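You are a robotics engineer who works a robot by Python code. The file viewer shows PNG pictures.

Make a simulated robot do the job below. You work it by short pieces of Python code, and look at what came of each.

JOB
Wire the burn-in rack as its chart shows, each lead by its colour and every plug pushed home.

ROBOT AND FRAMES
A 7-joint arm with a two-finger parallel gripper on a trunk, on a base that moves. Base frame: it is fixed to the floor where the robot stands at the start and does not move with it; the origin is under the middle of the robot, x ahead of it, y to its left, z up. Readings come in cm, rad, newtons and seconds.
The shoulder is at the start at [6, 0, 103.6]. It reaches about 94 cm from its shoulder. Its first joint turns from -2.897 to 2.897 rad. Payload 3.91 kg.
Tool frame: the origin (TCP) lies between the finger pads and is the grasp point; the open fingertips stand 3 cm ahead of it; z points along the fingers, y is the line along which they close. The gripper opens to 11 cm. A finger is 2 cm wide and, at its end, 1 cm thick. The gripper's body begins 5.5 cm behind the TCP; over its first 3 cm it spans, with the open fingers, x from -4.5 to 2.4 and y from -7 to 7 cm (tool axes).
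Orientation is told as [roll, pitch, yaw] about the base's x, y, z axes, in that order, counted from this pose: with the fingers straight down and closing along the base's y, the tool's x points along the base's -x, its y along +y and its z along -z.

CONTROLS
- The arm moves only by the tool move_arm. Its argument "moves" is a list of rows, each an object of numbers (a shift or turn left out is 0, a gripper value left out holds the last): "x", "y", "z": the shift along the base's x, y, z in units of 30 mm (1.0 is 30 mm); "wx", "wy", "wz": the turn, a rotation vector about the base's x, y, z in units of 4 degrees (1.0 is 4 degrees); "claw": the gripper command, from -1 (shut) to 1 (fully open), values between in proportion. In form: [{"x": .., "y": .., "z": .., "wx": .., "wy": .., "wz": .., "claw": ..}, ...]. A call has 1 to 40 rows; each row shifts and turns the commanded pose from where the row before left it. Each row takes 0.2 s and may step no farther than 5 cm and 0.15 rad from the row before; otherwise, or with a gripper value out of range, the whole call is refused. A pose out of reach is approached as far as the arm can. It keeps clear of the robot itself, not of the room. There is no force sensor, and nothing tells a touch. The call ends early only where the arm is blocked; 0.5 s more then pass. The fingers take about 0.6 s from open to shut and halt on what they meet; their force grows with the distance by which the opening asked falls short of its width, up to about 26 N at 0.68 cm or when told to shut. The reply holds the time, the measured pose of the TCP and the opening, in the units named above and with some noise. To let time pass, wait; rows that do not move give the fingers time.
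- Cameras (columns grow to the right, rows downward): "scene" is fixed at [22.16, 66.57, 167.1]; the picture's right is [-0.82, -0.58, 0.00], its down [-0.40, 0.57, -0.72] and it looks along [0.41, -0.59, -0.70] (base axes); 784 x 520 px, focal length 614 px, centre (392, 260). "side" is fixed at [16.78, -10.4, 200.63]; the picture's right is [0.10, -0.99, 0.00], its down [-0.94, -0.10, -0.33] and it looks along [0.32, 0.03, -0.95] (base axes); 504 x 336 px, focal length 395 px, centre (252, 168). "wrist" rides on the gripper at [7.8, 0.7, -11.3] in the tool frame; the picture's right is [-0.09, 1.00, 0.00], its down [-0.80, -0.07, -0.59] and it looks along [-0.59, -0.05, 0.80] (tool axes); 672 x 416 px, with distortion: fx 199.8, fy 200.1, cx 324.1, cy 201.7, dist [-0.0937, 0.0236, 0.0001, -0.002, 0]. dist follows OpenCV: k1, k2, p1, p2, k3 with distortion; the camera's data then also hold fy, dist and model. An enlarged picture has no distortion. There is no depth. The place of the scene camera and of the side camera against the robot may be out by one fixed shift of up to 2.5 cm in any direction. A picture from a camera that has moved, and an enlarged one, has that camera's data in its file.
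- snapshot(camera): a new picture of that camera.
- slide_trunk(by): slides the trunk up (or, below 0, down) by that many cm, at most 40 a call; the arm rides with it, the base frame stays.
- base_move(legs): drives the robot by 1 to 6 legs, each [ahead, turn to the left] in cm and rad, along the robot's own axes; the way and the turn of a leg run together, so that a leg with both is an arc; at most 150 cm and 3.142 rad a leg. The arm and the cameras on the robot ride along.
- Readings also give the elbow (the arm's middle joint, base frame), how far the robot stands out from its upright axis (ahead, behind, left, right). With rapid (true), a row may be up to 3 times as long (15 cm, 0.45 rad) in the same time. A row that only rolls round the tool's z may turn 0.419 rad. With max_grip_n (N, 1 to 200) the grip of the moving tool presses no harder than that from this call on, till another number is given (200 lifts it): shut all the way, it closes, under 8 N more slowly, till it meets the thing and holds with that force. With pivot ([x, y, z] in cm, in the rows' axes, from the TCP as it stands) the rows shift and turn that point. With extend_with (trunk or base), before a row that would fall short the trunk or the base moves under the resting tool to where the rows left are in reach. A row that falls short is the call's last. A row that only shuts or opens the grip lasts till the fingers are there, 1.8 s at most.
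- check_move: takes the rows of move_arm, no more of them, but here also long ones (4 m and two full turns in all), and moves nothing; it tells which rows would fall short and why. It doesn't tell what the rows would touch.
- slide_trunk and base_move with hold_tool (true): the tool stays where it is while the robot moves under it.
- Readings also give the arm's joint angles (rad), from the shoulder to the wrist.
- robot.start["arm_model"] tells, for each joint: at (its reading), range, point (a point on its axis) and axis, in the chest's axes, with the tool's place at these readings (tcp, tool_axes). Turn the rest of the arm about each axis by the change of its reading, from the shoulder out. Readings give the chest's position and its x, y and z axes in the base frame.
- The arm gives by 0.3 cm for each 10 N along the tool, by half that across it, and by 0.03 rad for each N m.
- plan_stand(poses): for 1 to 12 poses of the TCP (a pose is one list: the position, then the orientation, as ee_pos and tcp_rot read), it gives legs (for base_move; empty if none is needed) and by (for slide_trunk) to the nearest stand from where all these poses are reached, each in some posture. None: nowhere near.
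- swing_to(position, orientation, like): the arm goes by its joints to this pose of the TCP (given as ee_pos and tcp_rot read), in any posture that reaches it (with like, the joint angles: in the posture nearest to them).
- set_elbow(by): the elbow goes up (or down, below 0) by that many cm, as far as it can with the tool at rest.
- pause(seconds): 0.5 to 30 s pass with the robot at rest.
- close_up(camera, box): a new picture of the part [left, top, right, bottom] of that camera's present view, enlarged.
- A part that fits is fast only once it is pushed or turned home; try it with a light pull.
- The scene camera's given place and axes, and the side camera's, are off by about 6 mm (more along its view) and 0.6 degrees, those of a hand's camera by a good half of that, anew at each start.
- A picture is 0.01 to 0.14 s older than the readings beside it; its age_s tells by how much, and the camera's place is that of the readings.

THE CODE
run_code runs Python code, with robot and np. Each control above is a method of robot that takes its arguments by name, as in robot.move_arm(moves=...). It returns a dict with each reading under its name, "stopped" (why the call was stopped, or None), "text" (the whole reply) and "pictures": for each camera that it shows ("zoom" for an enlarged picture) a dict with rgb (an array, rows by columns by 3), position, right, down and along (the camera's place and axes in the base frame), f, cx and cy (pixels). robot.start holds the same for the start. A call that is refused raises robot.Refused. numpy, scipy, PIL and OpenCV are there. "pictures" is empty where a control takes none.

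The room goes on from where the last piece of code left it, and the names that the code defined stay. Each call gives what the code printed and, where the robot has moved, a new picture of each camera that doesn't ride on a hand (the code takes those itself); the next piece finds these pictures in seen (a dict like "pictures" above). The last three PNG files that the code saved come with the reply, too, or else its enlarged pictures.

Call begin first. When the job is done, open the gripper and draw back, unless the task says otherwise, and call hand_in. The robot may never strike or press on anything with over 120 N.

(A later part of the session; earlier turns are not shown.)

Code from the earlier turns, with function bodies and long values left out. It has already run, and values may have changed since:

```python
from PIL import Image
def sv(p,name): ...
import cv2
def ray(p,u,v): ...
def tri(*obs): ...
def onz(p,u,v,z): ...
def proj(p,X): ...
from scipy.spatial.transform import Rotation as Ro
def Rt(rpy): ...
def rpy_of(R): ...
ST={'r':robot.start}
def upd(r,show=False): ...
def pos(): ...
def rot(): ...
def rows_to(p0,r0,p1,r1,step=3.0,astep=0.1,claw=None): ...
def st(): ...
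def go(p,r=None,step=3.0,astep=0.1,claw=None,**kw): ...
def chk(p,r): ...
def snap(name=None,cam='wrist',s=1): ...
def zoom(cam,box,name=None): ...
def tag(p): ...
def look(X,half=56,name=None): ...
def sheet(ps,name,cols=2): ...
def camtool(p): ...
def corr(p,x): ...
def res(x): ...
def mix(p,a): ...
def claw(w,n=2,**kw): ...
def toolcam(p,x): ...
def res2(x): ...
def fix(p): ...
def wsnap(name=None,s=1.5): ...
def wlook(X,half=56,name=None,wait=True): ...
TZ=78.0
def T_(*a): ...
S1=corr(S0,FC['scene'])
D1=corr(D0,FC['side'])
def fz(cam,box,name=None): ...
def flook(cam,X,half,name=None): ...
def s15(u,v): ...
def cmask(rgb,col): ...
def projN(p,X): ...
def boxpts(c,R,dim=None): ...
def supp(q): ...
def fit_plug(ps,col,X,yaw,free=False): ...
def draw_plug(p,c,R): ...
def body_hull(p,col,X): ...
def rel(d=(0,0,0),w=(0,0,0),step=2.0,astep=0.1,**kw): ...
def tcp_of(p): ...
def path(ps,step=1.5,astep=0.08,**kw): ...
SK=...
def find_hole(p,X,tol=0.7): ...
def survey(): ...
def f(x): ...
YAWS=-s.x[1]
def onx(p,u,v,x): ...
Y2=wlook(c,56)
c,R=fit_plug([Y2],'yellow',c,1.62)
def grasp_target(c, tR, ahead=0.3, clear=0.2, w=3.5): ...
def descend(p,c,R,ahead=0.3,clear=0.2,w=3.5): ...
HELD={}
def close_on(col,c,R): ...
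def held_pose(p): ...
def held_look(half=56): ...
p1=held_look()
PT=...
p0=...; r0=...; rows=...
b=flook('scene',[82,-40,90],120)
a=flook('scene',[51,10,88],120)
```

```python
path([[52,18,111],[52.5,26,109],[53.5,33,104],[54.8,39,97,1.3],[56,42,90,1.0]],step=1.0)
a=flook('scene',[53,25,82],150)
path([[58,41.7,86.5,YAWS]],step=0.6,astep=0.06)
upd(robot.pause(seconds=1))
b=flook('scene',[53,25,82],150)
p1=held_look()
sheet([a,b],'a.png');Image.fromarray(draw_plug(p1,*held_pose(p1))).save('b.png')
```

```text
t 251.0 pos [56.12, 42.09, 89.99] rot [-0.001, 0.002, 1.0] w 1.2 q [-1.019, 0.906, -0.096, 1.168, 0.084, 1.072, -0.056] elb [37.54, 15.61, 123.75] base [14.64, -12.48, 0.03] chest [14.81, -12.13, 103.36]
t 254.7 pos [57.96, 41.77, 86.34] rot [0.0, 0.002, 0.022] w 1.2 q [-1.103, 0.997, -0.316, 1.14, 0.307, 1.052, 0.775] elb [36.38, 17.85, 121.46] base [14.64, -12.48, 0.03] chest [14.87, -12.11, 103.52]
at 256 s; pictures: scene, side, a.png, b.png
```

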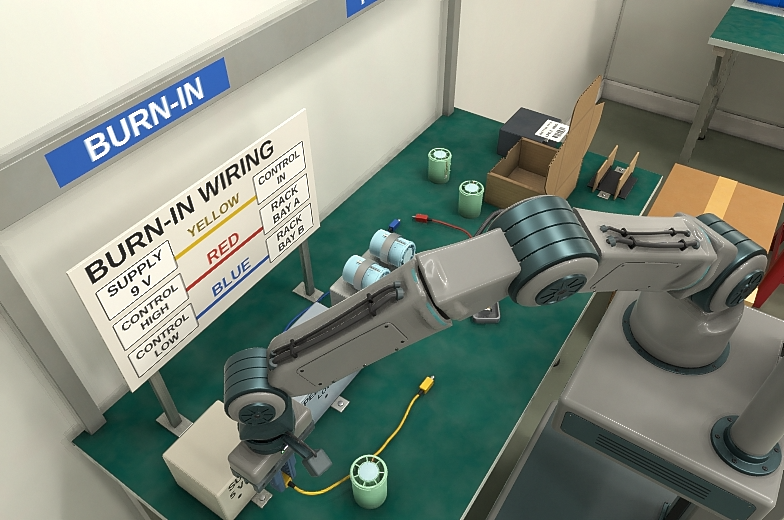

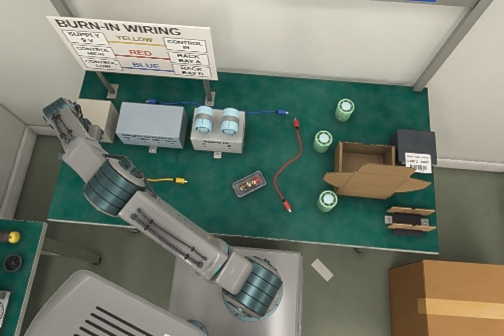

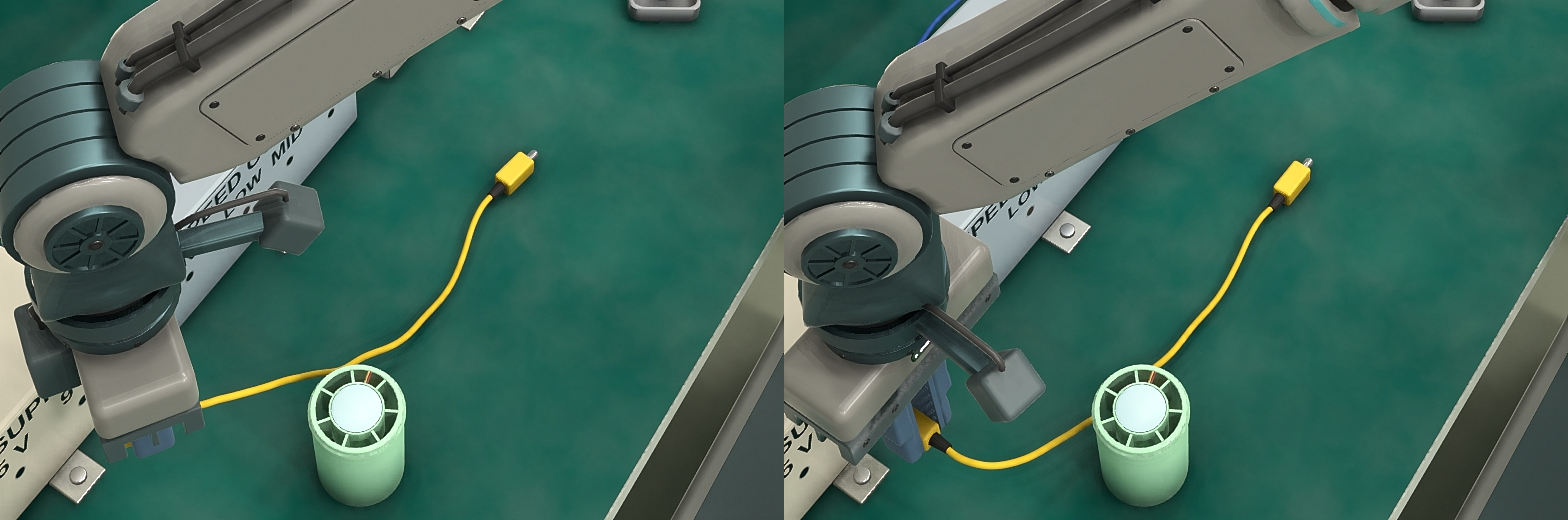

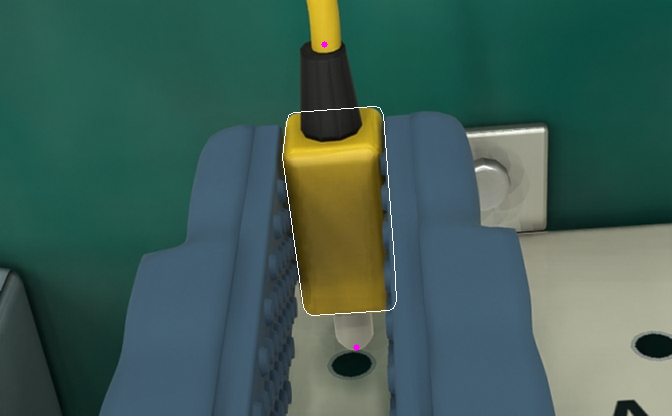

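```python
AX=np.array([np.cos(YAWS),np.sin(YAWS),0]);LAT=np.array([-np.sin(YAWS),np.cos(YAWS),0])
TIP=2.27
def sock_err(k,p=None):
    p=held_look() if p is None else p
    q=find_hole(p,SK[k]);c,R=held_pose(p);tip=c+R[:,0]*TIP
    if q is None: X=SK[k];print('hole not found')
    else:
        o,d=ray(p,*q);X=o+d*((SK[k]-o)@d)
    e=X-tip;print(k,'seen-map',X-SK[k],'gap %.2f lat %.3f dz %.3f'%(e@AX,e@LAT,e[2]),'axis',R[:,0].round(3))
    im=draw_plug(p,c,R)
    if q is not None: cv2.circle(im,tuple(int(round(a)) for a in q),2,(0,255,255),-1)
    return e,R,im,p
def align(k,gap):
    e,R,im,p=sock_err(k);w=np.cross(R[:,0],AX);c,_=held_pose(p);tp,tR=tcp_of(p);arm=c+R[:,0]*TIP-tp
    if np.linalg.norm(w)<0.004: w=w*0
    rel(e-AX*gap-np.cross(w,arm),w,step=0.6);return im
HELD['c'][1]=-0.02
i1=align('9V',1.2);i2=align('9V',0.6);e,R,i3,p=sock_err('9V');st()
sheet([i1,i2,i3,flook('scene',SK['9V'],65)['rgb'][60:476,:672]],'a.png')
```

```text
hole not found
9V seen-map [0. 0. 0.] gap 1.65 lat -0.172 dz -1.672 axis [ 1.    0.02 -0.  ]
hole not found
9V seen-map [0. 0. 0.] gap 1.27 lat 0.047 dz -0.046 axis [ 1.    0.02 -0.  ]
hole not found
9V seen-map [0. 0. 0.] gap 0.63 lat -0.007 dz -0.008 axis [ 1.    0.02 -0.  ]
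t 259.6 pos [59.1, 41.72, 84.69] rot [0.0, 0.002, 0.022] w 1.2 q [-1.08, 1.033, -0.309, 1.112, 0.309, 1.04, 0.761] elb [37.42, 18.51, 119.9] base [14.64, -12.48, 0.03] chest [14.88, -12.13, 103.52]
at 260 s; pictures: scene, side, a.png
```

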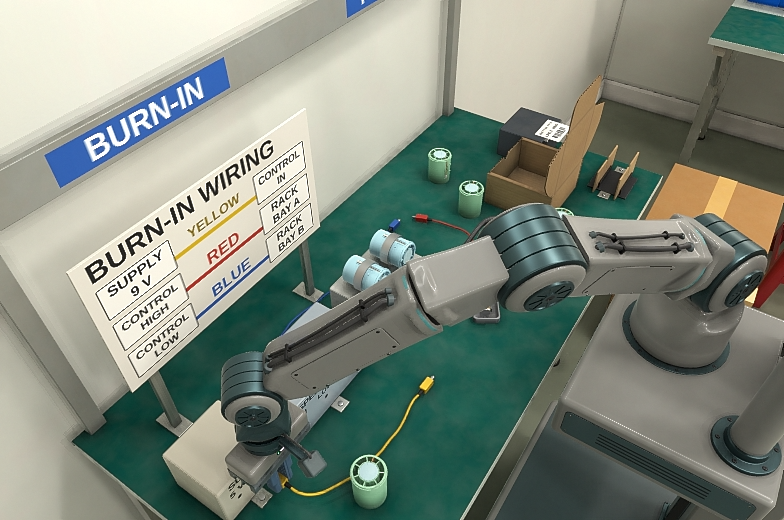

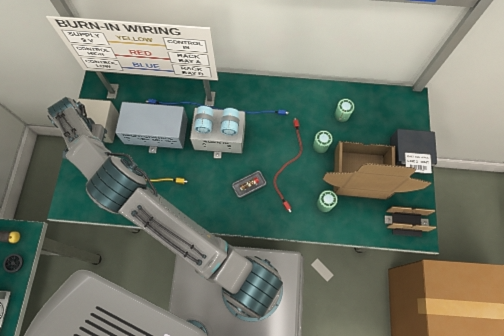

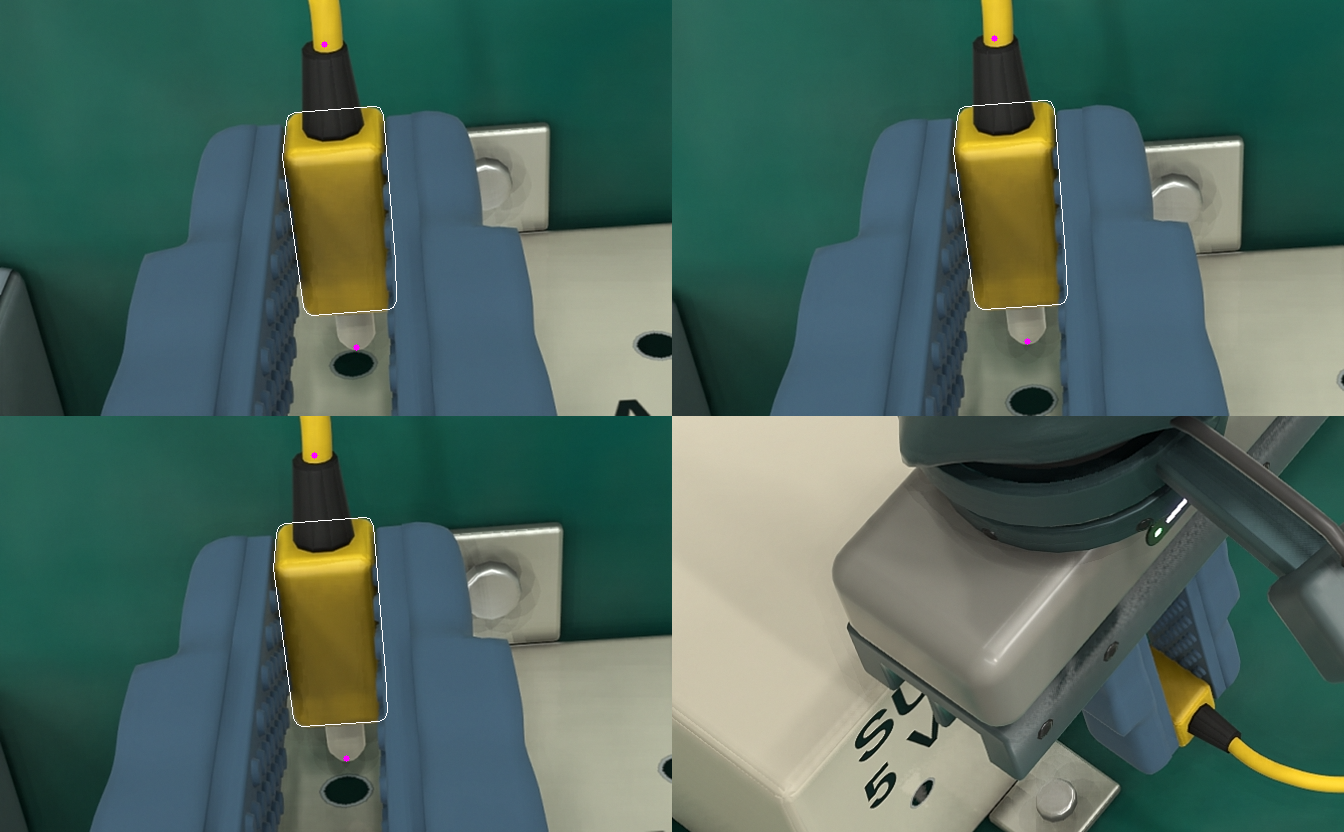

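```python
def held_look(half=56,ah=1.6):
    upd(robot.pause(seconds=0.5));return wlook(pos()+Rt(rot())@(HELD['c']+ah*HELD['a']),half,wait=False)
def find_hole(p,X,tol=0.5):
    g=p['rgb'].astype(float).mean(2);c=proj(p,X);d=np.linalg.norm(np.array(X)-p['position']);s=p['f']/d
    x0,y0=max(0,int(c[0]-.6*s)),max(0,int(c[1]-.6*s));x1,y1=int(c[0]+.6*s),int(c[1]+.6*s)
    sub=g[y0:y1,x0:x1]
    if sub.size<100: return None
    bg=np.percentile(sub,65);th=0.4*bg+0.6*np.percentile(sub,2)
    m=cv2.morphologyEx((sub<th).astype(np.uint8),cv2.MORPH_OPEN,np.ones((3,3),np.uint8))
    n,lab,stt,cen=cv2.connectedComponentsWithStats(m)
    cs=abs((np.array(X)-p['position'])[0])/d;zc=(np.array(X)-p['position'])@p['along']/d
    ex=np.pi*(0.31*s)**2*cs/zc**3;best=None
    for i in range(1,n):
        q=cen[i]+[x0,y0]+0.5;a=stt[i,4]
        if 0.6*ex<a<1.5*ex and np.linalg.norm(q-c)<tol*s and a/(stt[i,2]*stt[i,3])>0.66 and (best is None or np.linalg.norm(q-c)<np.linalg.norm(best-c)): best=q
    return best
i1=align('9V',0.6);e,R,i2,p=sock_err('9V');st()
sheet([i1,i2],'a.png')
```

```text
9V seen-map [ 0.01 -0.04  0.01] gap 0.64 lat -0.048 dz 0.000 axis [ 1.    0.02 -0.  ]
9V seen-map [-0.   -0.04  0.  ] gap 0.64 lat 0.010 dz -0.045 axis [ 1.    0.02 -0.  ]
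t 261.1 pos [59.03, 41.59, 84.69] rot [0.0, 0.002, 0.022] w 1.2 q [-1.079, 1.033, -0.309, 1.114, 0.309, 1.038, 0.759] elb [37.26, 18.44, 120.06] base [14.64, -12.48, 0.03] chest [14.88, -12.13, 103.52]
at 261 s; pictures: scene, side, a.png
```

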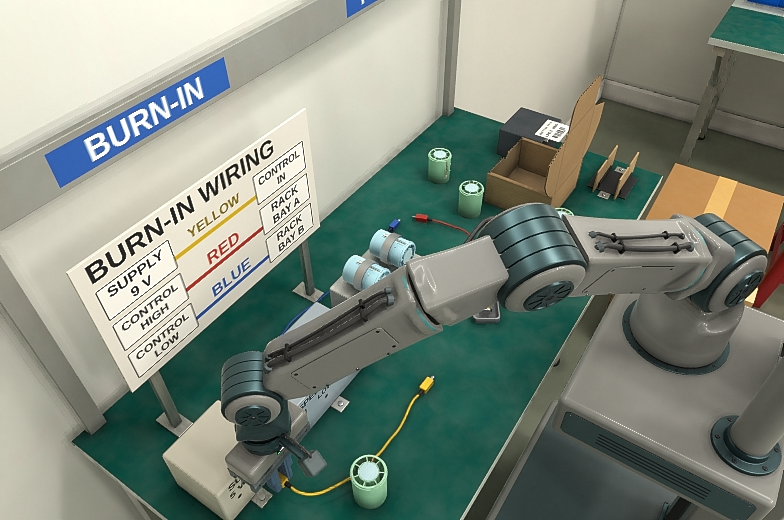

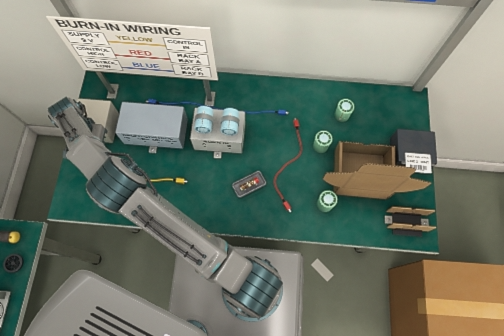

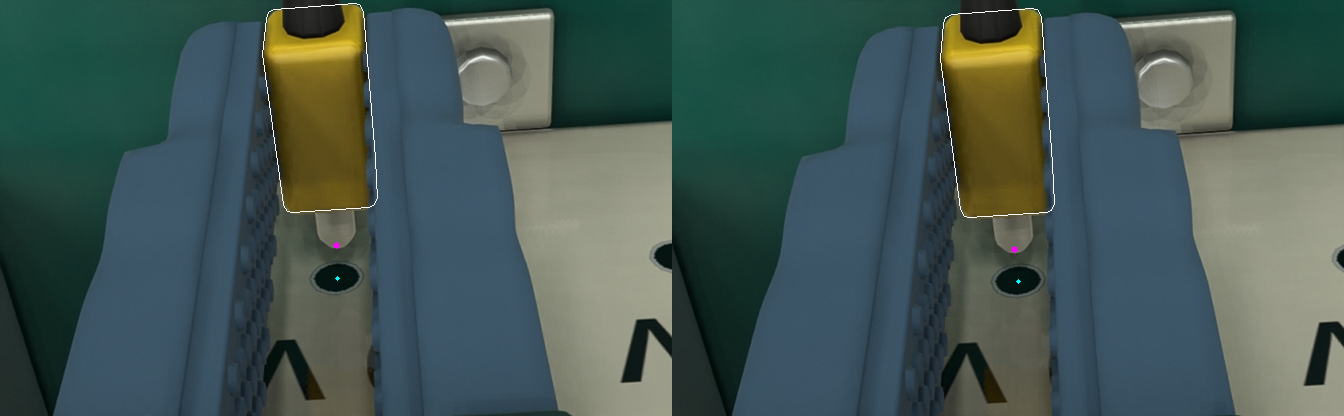

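```python
def crop(p,w=336):
    return p['rgb'][:,336-w//2:336+w//2]
def push(k,steps):
    ims=[];tot=0
    for s_ in steps:
        rel(AX*s_,step=0.15);tot+=s_;p=held_look();c,R=held_pose(p);e=SK[k]-(c+R[:,0]*TIP)
        print('cmd %.2f depth %.2f lat %.2f dz %.2f'%(tot,-e@AX,e@LAT,e[2]),pos(),ST['r']['tcp_rot'],ST['r']['gripper_width'])
        ims.append(crop({'rgb':draw_plug(p,c,R)}))
    return ims
rel([0,0,-0.03])
ims=push('9V',[0.55,0.3,0.3,0.3])
sheet(ims,'a.png',4)
```

```text
cmd 0.55 depth -0.09 lat -0.03 dz 0.01 [59.62 41.63 84.65] [0.0, 0.002, 0.022] 1.2
cmd 0.85 depth 0.17 lat -0.01 dz 0.07 [59.87 41.66 84.53] [0.0, 0.004, 0.022] 1.2
cmd 1.15 depth 0.29 lat 0.03 dz 0.05 [60.05 41.65 84.62] [-0.003, 0.005, 0.023] 1.2
cmd 1.45 depth 0.49 lat -0.03 dz -0.03 [60.2  41.77 84.76] [-0.005, 0.012, 0.021] 1.2
at 267 s; pictures: scene, side, a.png
```

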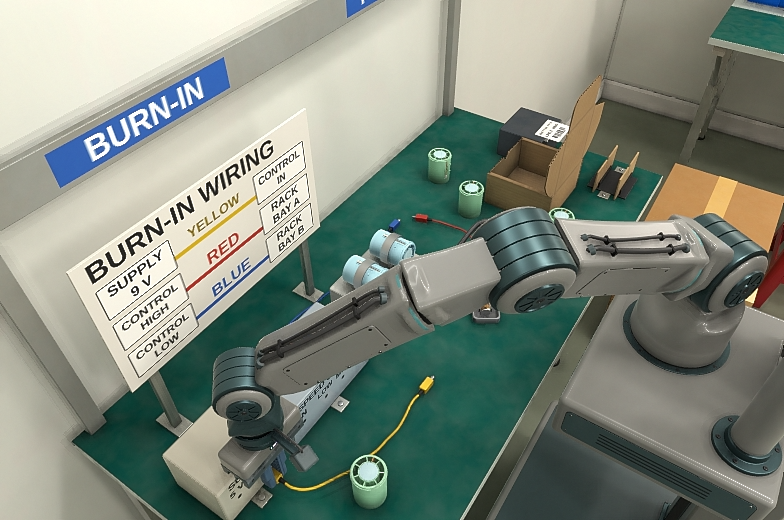

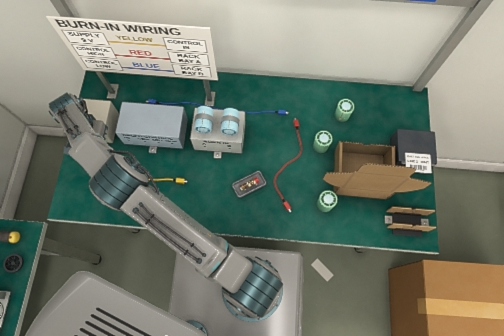

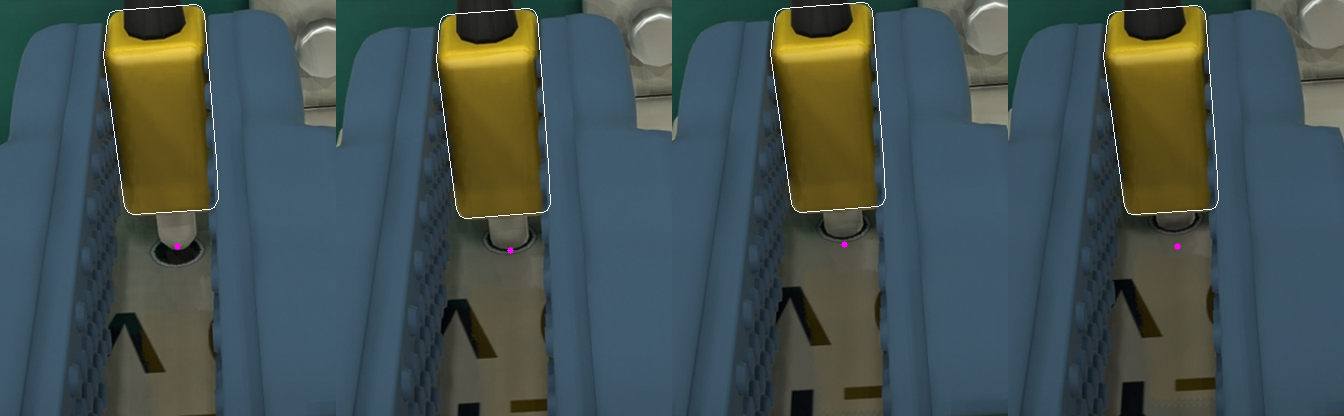

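```python
st()
ims=push('9V',[0.25,0.25,0.2])
st()
sheet(ims,'a.png',3);sv(flook('scene',SK['9V']+[-2,0,0],65),'b.png')
```

```text
t 266.6 pos [60.2, 41.77, 84.76] rot [-0.005, 0.012, 0.021] w 1.2 q [-1.054, 1.061, -0.305, 1.054, 0.309, 1.079, 0.754] elb [38.48, 18.45, 118.95] base [14.64, -12.48, 0.03] chest [14.68, -12.17, 103.49]
cmd 0.25 depth 0.55 lat 0.04 dz 0.03 [60.27 41.73 84.65] [-0.006, 0.012, 0.024] 1.2
cmd 0.50 depth 0.91 lat 0.13 dz 0.03 [60.6  41.58 84.66] [-0.004, 0.01, 0.024] 1.2
cmd 0.70 depth 0.96 lat 0.07 dz 0.04 [60.63 41.6  84.66] [-0.005, 0.014, 0.022] 1.2
t 270.1 pos [60.63, 41.6, 84.66] rot [-0.005, 0.014, 0.022] w 1.2 q [-1.044, 1.075, -0.302, 1.028, 0.309, 1.094, 0.75] elb [38.92, 18.05, 118.51] base [14.64, -12.48, 0.03] chest [14.64, -12.18, 103.49]
at 270 s; pictures: scene, side, a.png, b.png
```

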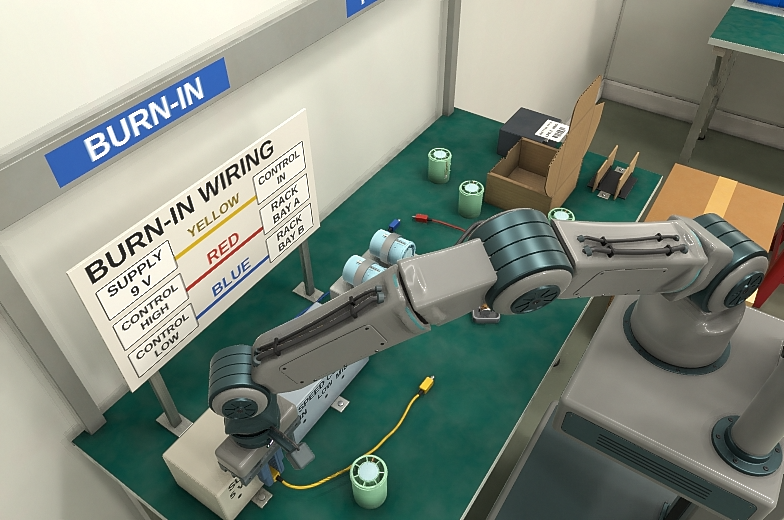

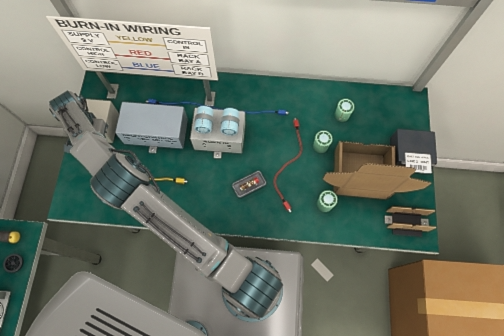

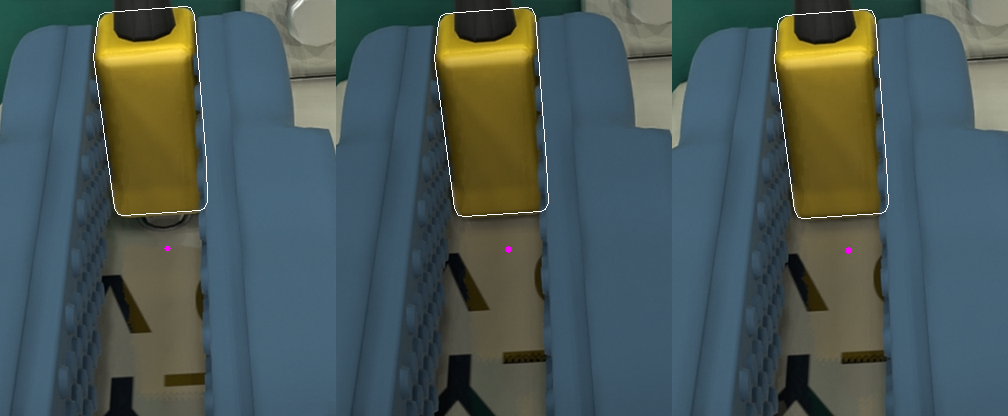

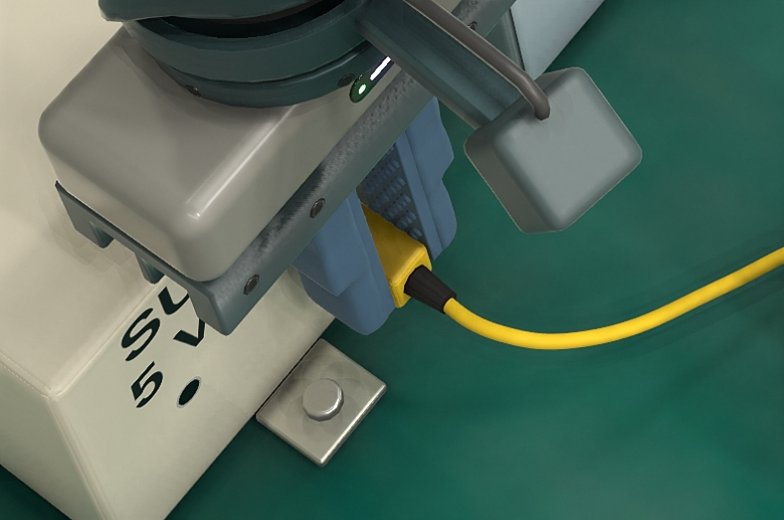

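```python
ims=push('9V',[0.12,-0.66,-0.15,0.65,-0.48])
claw(3,3);st()
rel([0,0,5],step=1);go(pos()+[8.5,0,4],[0,0,0.02],step=2)
p=wlook(SK['9V']+[-1.5,0,0],50)
sheet(ims[:4],'a.png',4);sv(p,'b.png');st()
```

```text
cmd 0.12 depth 0.96 lat 0.10 dz 0.03 [60.64 41.6  84.67] [-0.009, 0.016, 0.022] 1.2
cmd -0.54 depth 0.97 lat 0.11 dz 0.07 [60.61 41.58 84.64] [-0.002, 0.004, 0.022] 1.2
cmd -0.69 depth 0.89 lat 0.10 dz 0.04 [60.59 41.58 84.63] [-0.002, 0.0, 0.021] 1.2
cmd -0.04 depth 0.96 lat 0.08 dz 0.03 [60.63 41.59 84.66] [-0.006, 0.012, 0.025] 1.2
cmd -0.52 depth 0.92 lat 0.07 dz 0.05 [60.61 41.58 84.64] [-0.003, 0.002, 0.022] 1.2
t 277.6 pos [60.69, 41.66, 84.56] rot [-0.003, 0.002, 0.022] w 2.96 q [-1.049, 1.065, -0.302, 1.049, 0.304, 1.072, 0.75] elb [38.45, 18.09, 118.8] base [14.65, -12.48, 0.03] chest [14.77, -12.2, 103.49]
t 281.0 pos [69.31, 41.75, 93.8] rot [0.002, -0.002, 0.016] w 2.96 q [-0.864, 1.246, -0.298, 0.382, 0.283, 1.525, 0.766] elb [44.95, 16.06, 112.15] base [14.64, -12.48, 0.03] chest [14.77, -12.2, 103.49]
at 281 s; pictures: scene, side, a.png, b.png
```

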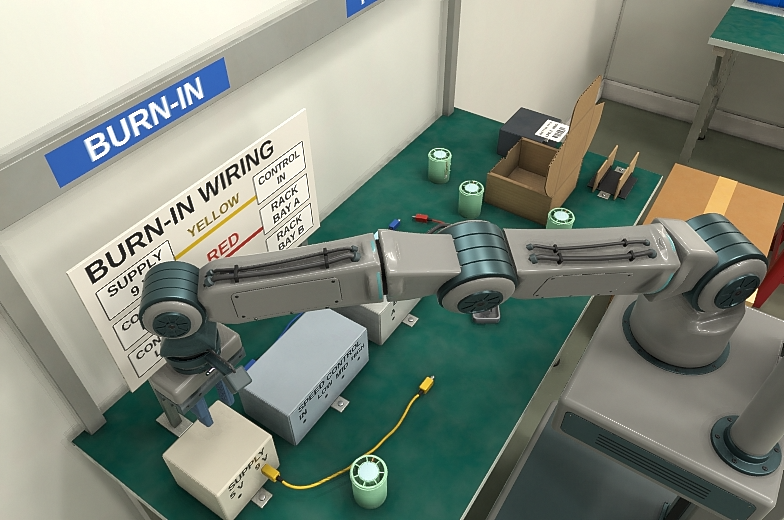

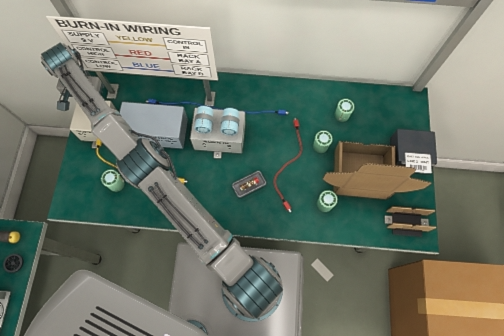

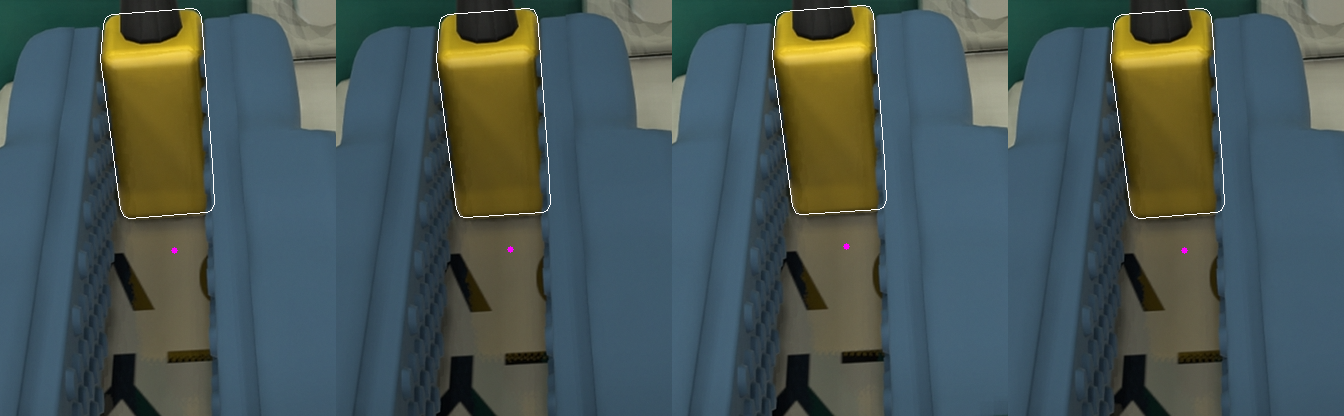

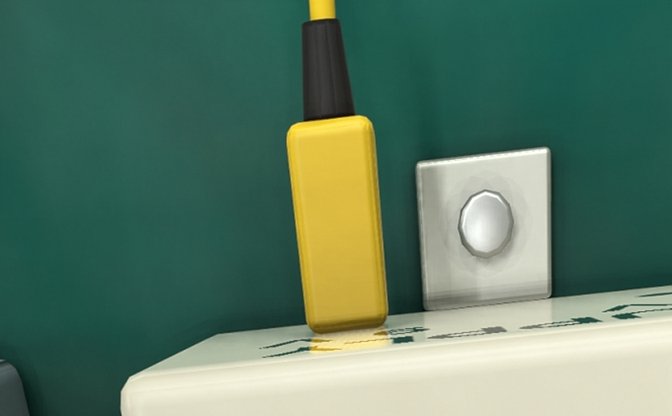

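```python
X,e=tri((S1,427,385),(D1,181,181));print(X,e)
claw(3.5,2)
path([[60,36,96,0],[X[0],X[1]+0.3,92,-1.55]],step=2.5,astep=0.12)
Y1=wlook(X,56);c,R=fit_plug([Y1],'yellow',[X[0],X[1],78.6],-1.55)
yaw=np.arctan2(R[1,0],R[0,0]);g=grasp_target(c,Rt([0,0,yaw]))
go(g+[0,0,2.7],[0,0,yaw],step=1.5)
Y2=wlook(c,56);c,R=fit_plug([Y2],'yellow',c,yaw);fit_plug([Y1,Y2],'yellow',c,yaw,True)
sheet([draw_plug(Y1,c,R),draw_plug(Y2,c,R)],'a.png');st()
```

```text
[51.54 14.19 78.19] [0.01, 0.01]
t 285.8 pos [51.32, 14.62, 91.78] rot [0.003, -0.001, -1.55] w 3.52 q [-1.356, 0.456, -0.789, 2.147, 0.49, 0.719, 1.817] elb [27.01, 6.47, 136.27] base [14.64, -12.48, 0.03] chest [14.72, -12.18, 103.48]
plug [51.54 14.24 78.6 ] rpy [ 0.    0.   -1.59] rms 0.71
plug [51.56 14.28 78.6 ] rpy [ 0.    0.   -1.58] rms 0.87
plug [51.54 14.13 78.29] rpy [ 0.    0.   -1.58] rms 0.67
t 288.4 pos [51.68, 14.76, 83.92] rot [-0.003, -0.002, -1.586] w 3.52 q [-1.199, 0.62, -0.614, 2.169, 0.684, 0.557, 1.684] elb [31.04, 10.3, 132.57] base [14.64, -12.48, 0.03] chest [14.71, -12.21, 103.48]
at 288 s; pictures: scene, side, a.png
```

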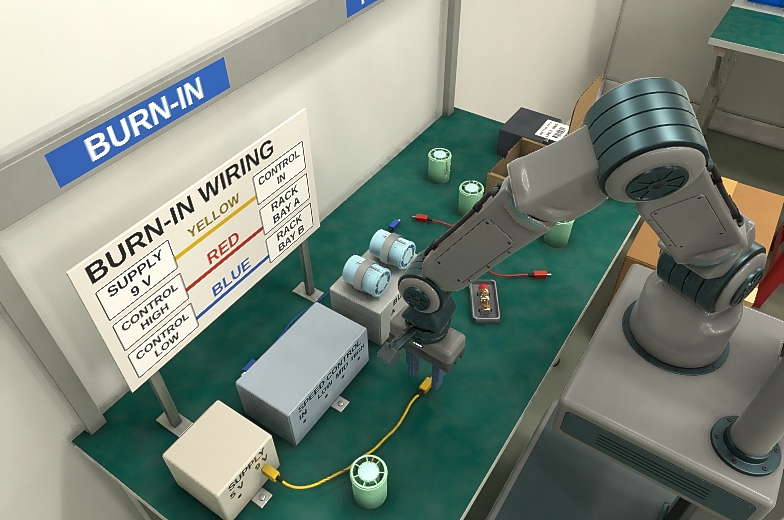

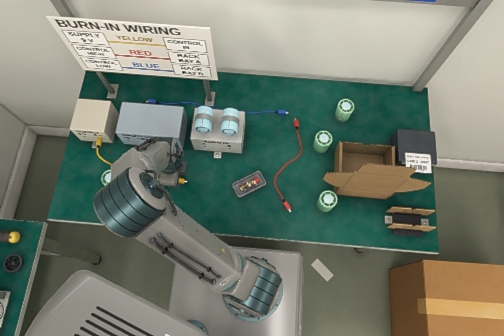

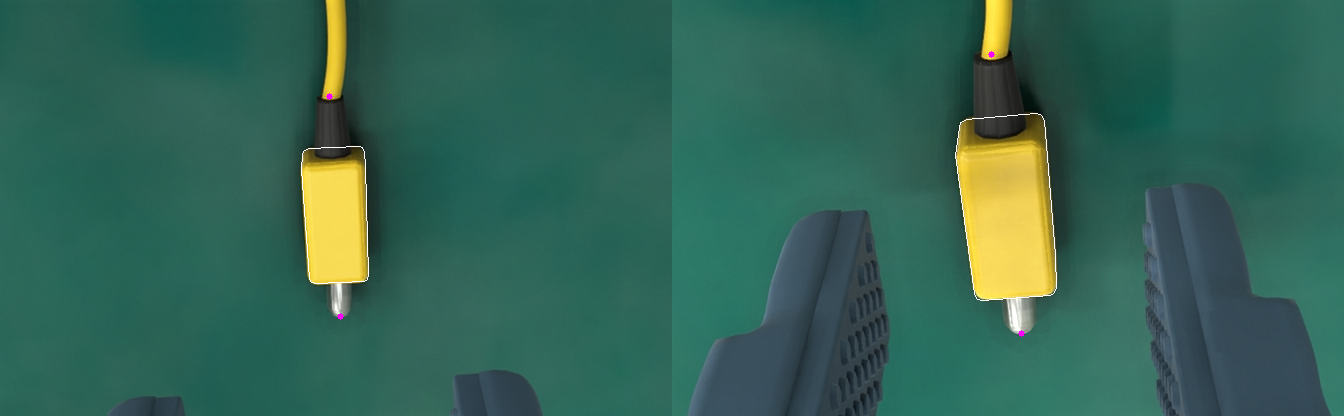

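```python
descend(Y2,c,R,ahead=0.35,clear=0.15)
p0=close_on('yellow',c,R);HELD['c'][1]=-0.02
rel([0,0.5,2],step=1)
p1=held_look(ah=0)
path([[53,20,92,-1.5],[55,27,98,-1.3]],step=1)
a=flook('scene',[54,35,86],130)
path([[56,35,99,-0.9]],step=1)
upd(robot.pause(seconds=1))
b=flook('scene',[54,35,86],130)
sheet([p0,draw_plug(p1,*held_pose(p1))],'a.png');sheet([a,b],'b.png');w=wsnap('c.png')
```

```text
d [-0.14  0.03 -2.71] dyaw 0.002
t 289.9 pos [51.47, 14.68, 81.04] rot [-0.003, -0.003, -1.586] w 3.52 q [-1.145, 0.672, -0.543, 2.173, 0.749, 0.492, 1.63] elb [32.76, 11.25, 131.31] base [14.64, -12.48, 0.03] chest [14.71, -12.2, 103.48]
plug [51.47 14.32 78.6 ] rpy [ 0.    0.   -1.59] rms 0.98
in tool [-0.26  0.03  2.45] [-1.  0.  0.]
t 291.6 pos [51.48, 14.68, 81.04] rot [-0.003, -0.002, -1.586] w 1.18 q [-1.143, 0.672, -0.543, 2.173, 0.749, 0.492, 1.63] elb [32.76, 11.25, 131.31] base [14.64, -12.48, 0.03] chest [14.71, -12.21, 103.48]
t 297.8 pos [54.79, 27.07, 97.99] rot [0.001, 0.003, -1.299] w 1.18 q [-1.339, 0.578, -0.709, 1.698, 0.433, 1.025, 1.806] elb [28.07, 9.86, 133.63] base [14.64, -12.48, 0.03] chest [14.71, -12.2, 103.52]
t 300.0 pos [55.97, 35.06, 99.02] rot [-0.002, 0.002, -0.903] w 1.18 q [-1.253, 0.707, -0.572, 1.389, 0.396, 1.162, 1.559] elb [30.38, 13.37, 130.31] base [14.64, -12.48, 0.03] chest [14.71, -12.21, 103.52]
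at 301 s; pictures: scene, side, a.png, b.png, c.png
```

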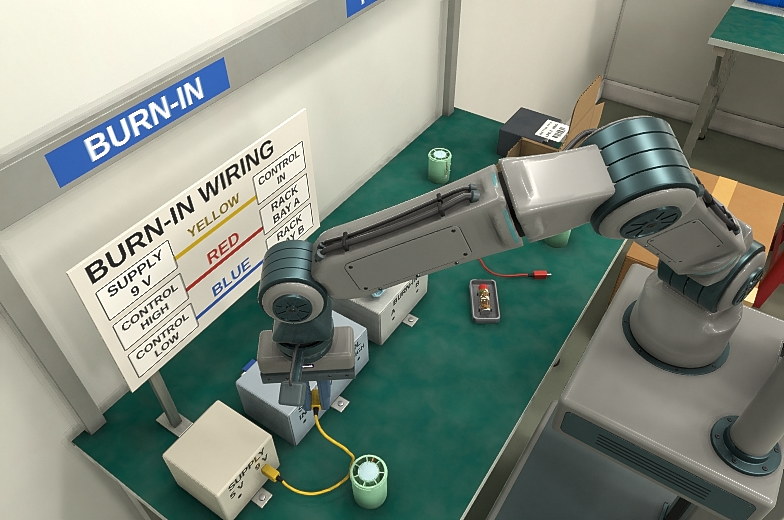

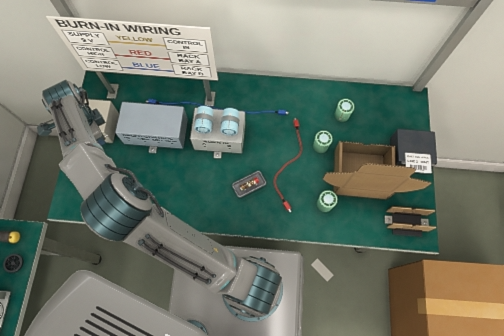

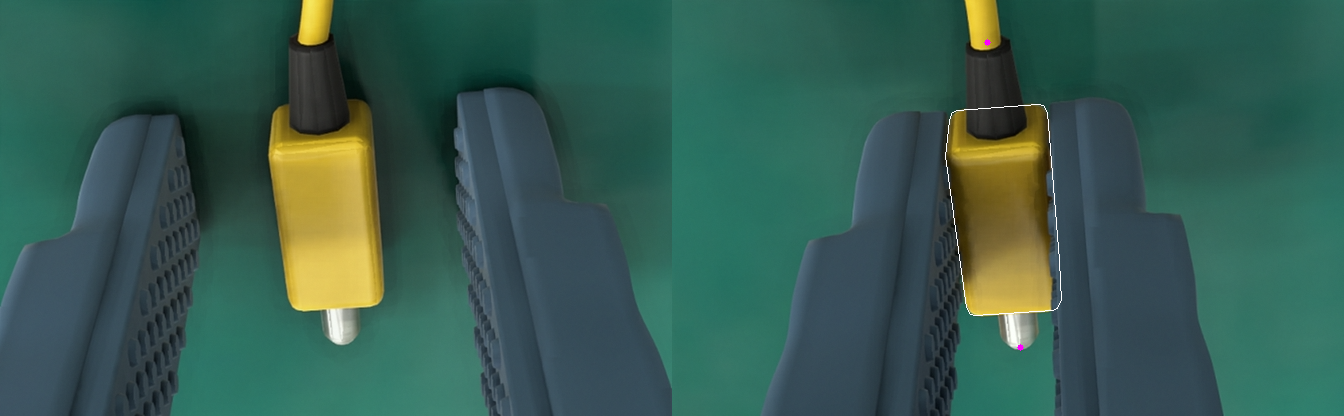

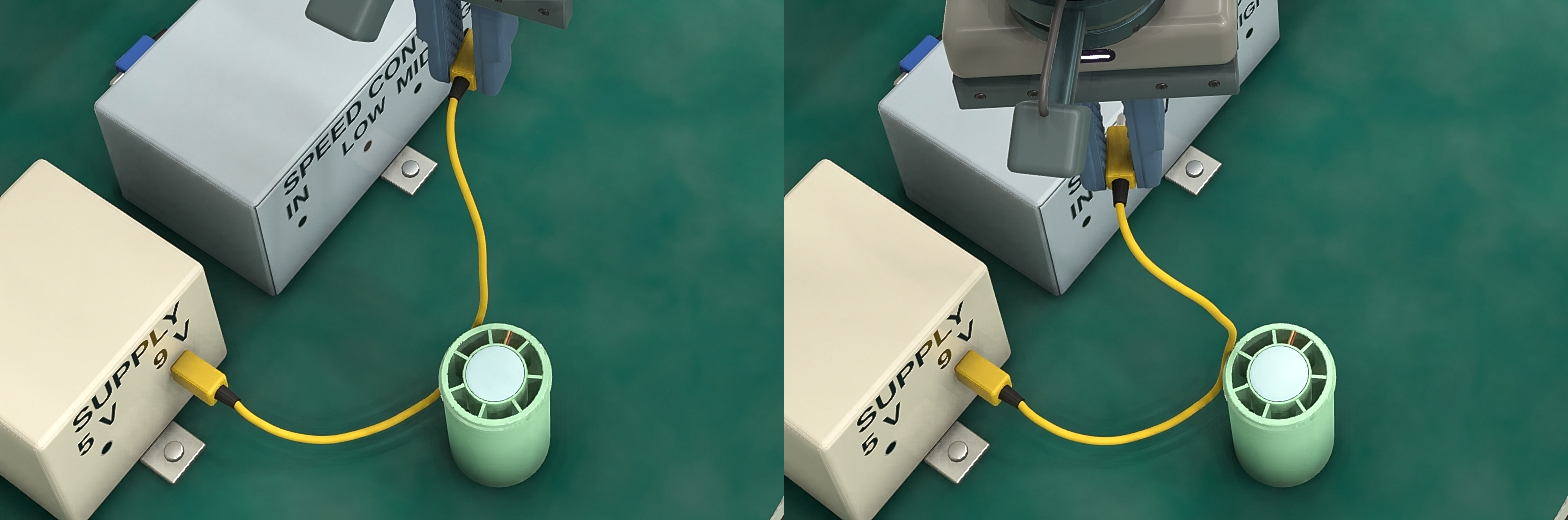

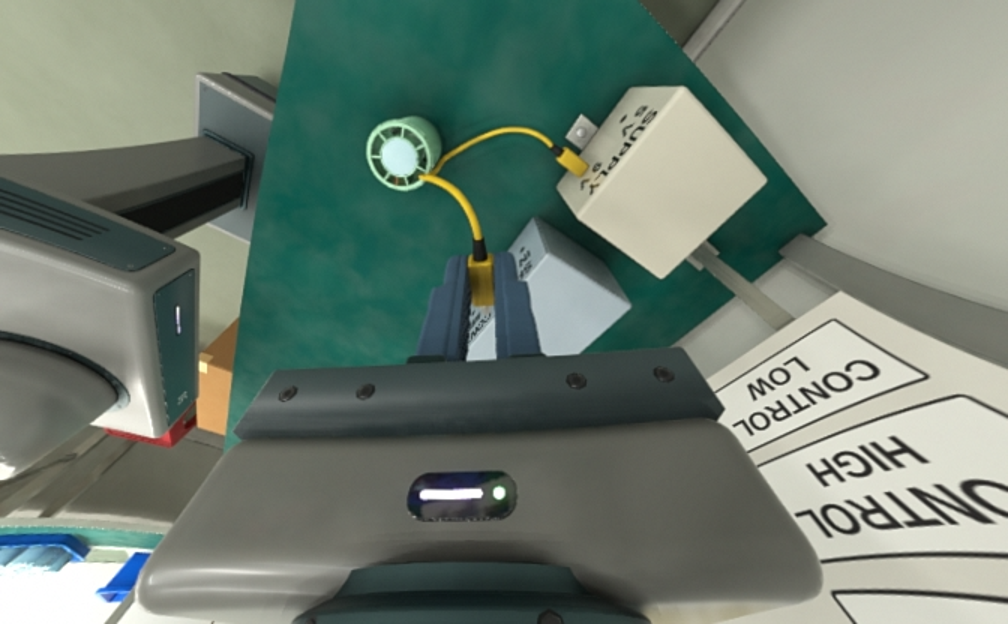

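```python
path([[57,43,102,-0.8],[57,47,98,-0.5]],step=1)
a=wsnap()
path([[57,44,92,-0.4]],step=1)
b=wsnap()
sheet([a,b],'a.png')
```

```text
t 304.9 pos [57.14, 47.02, 98.04] rot [-0.001, 0.004, -0.497] w 1.18 q [-1.141, 1.033, -0.436, 0.738, 0.379, 1.428, 1.372] elb [35.34, 18.77, 120.01] base [14.64, -12.48, 0.03] chest [14.72, -12.21, 103.53]
t 307.1 pos [56.95, 43.9, 91.79] rot [0.004, -0.004, -0.401] w 1.18 q [-1.187, 0.983, -0.459, 1.044, 0.405, 1.192, 1.19] elb [34.38, 18.88, 122.14] base [14.64, -12.48, 0.03] chest [14.78, -12.13, 103.62]
at 308 s; pictures: scene, side, a.png
```

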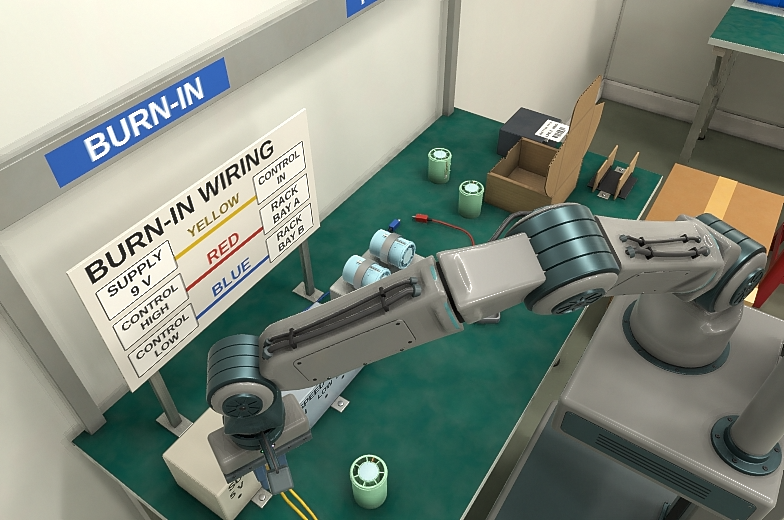

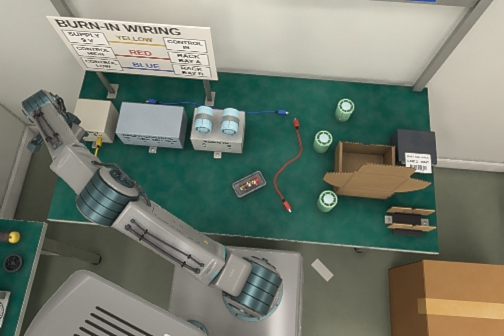

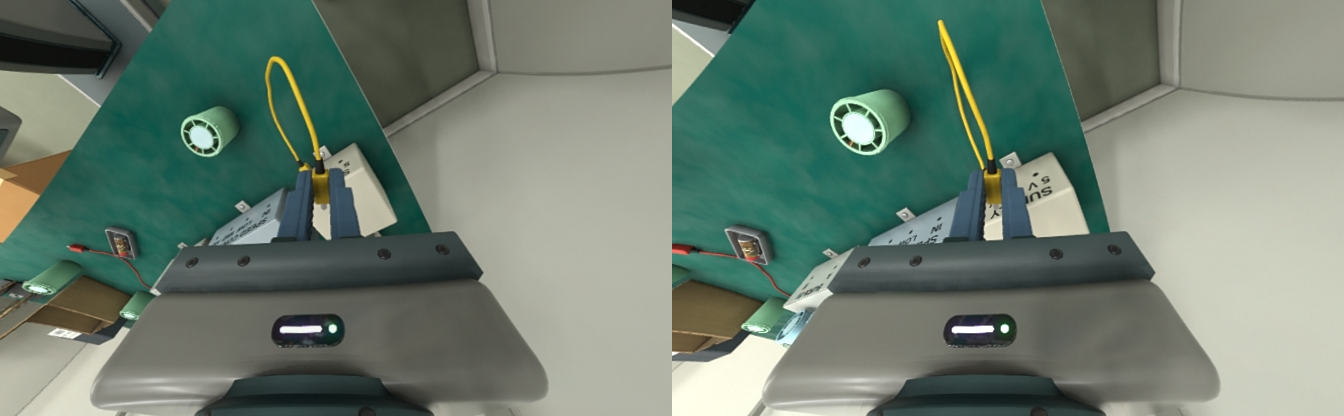

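```python
path([[57.5,39,87.5,-0.7],[58.3,33.5,85,-0.6]],step=0.7)
a=wsnap()
path([[58.5,32.4,84.5,YAWS]],step=0.5,astep=0.06)
b=wsnap()
i1=align('IN',0.65);e,R,i2,p=sock_err('IN');st()
sheet([a,b,i1,i2],'a.png')
```

```text
t 311.7 pos [58.18, 33.46, 84.99] rot [0.004, 0.004, -0.601] w 1.18 q [-1.145, 0.881, -0.456, 1.484, 0.463, 0.881, 1.164] elb [34.51, 16.09, 124.89] base [14.64, -12.48, 0.03] chest [14.77, -12.16, 103.62]
t 314.6 pos [58.68, 32.5, 84.75] rot [-0.003, -0.003, 0.015] w 1.18 q [-1.042, 0.85, -0.309, 1.503, 0.307, 0.836, 0.635] elb [36.73, 14.38, 126.09] base [14.64, -12.48, 0.03] chest [14.77, -12.16, 103.62]
IN seen-map [ 0.01 -0.05  0.01] gap 1.21 lat -0.184 dz -0.314 axis [1.   0.03 0.  ]
IN seen-map [0.01 0.   0.01] gap 0.63 lat 0.049 dz 0.111 axis [ 1.    0.02 -0.  ]
t 317.0 pos [59.25, 32.39, 84.32] rot [-0.003, -0.001, 0.018] w 1.18 q [-1.03, 0.86, -0.305, 1.496, 0.307, 0.834, 0.627] elb [37.15, 14.46, 125.86] base [14.64, -12.48, 0.03] chest [14.77, -12.15, 103.62]
at 317 s; pictures: scene, side, a.png
```

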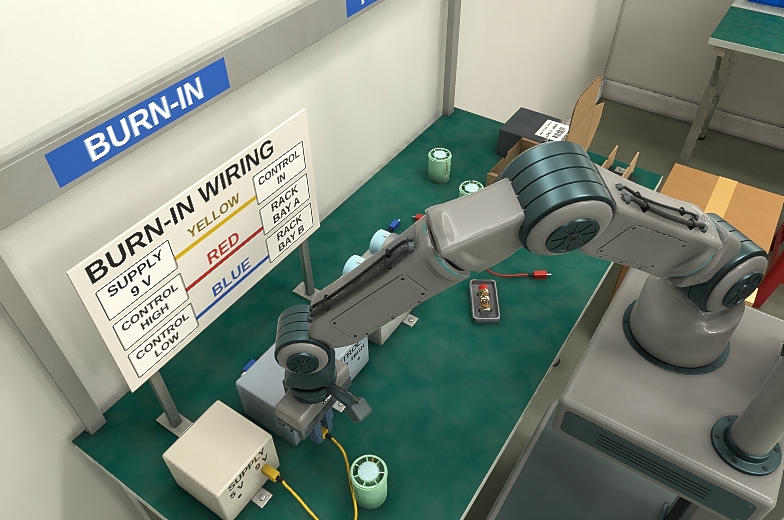

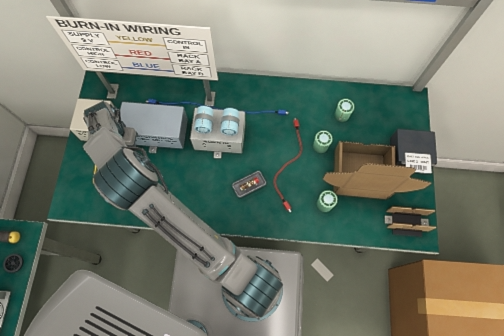

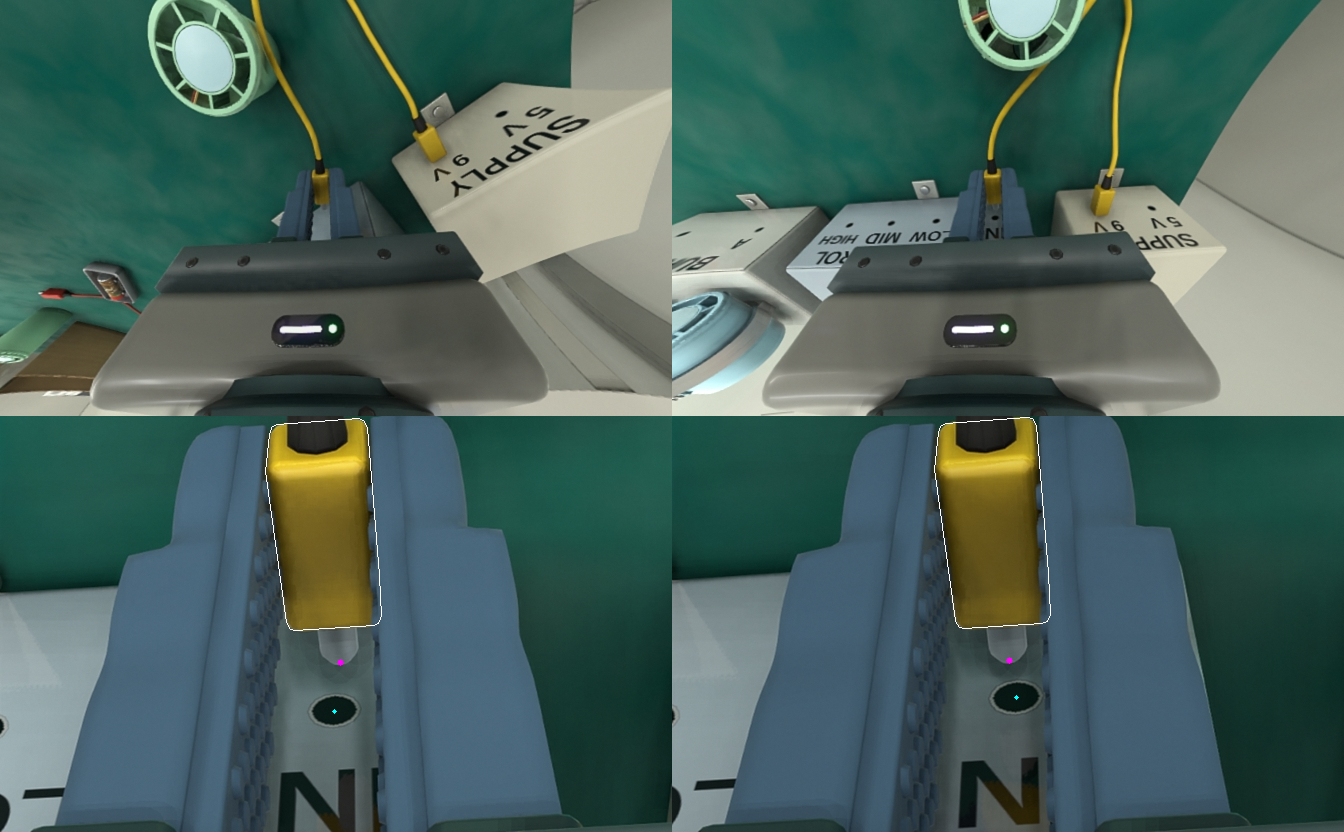

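```python
def settle(k,gap=0.63,n=4,tol=0.04):
    for i in range(n):
        e,R,im,p=sock_err(k)
        if abs(e@LAT)<tol and abs(e[2])<tol: break
        rel((e-AX*(e@AX))*0.9,step=0.5)
    return e,im
HELD['c'][1]=-0.035;HELD['c'][2]=2.5;HELD['c'][0]=-0.29
e,im=settle('IN')
ims=push('IN',[e@AX-0.08,0.3,0.3])
sheet([crop({'rgb':im})]+ims,'a.png',4)
```

```text
IN seen-map [0.01 0.01 0.  ] gap 0.60 lat 0.062 dz 0.155 axis [ 1.    0.02 -0.  ]
IN seen-map [-0.    0.01 -0.  ] gap 0.63 lat -0.041 dz -0.018 axis [ 1.    0.02 -0.  ]
IN seen-map [-0.05 -0.02 -0.04] gap 0.56 lat 0.022 dz 0.024 axis [ 1.    0.02 -0.  ]
cmd 0.48 depth -0.20 lat 0.05 dz -0.00 [59.68 32.44 84.43] [-0.003, -0.002, 0.018] 1.18
cmd 0.78 depth 0.13 lat 0.08 dz 0.10 [60.   32.35 84.4 ] [-0.004, 0.0, 0.016] 1.18
cmd 1.08 depth 0.34 lat 0.07 dz 0.07 [60.14 32.32 84.32] [-0.004, 0.0, 0.016] 1.18
at 324 s; pictures: scene, side, a.png
```

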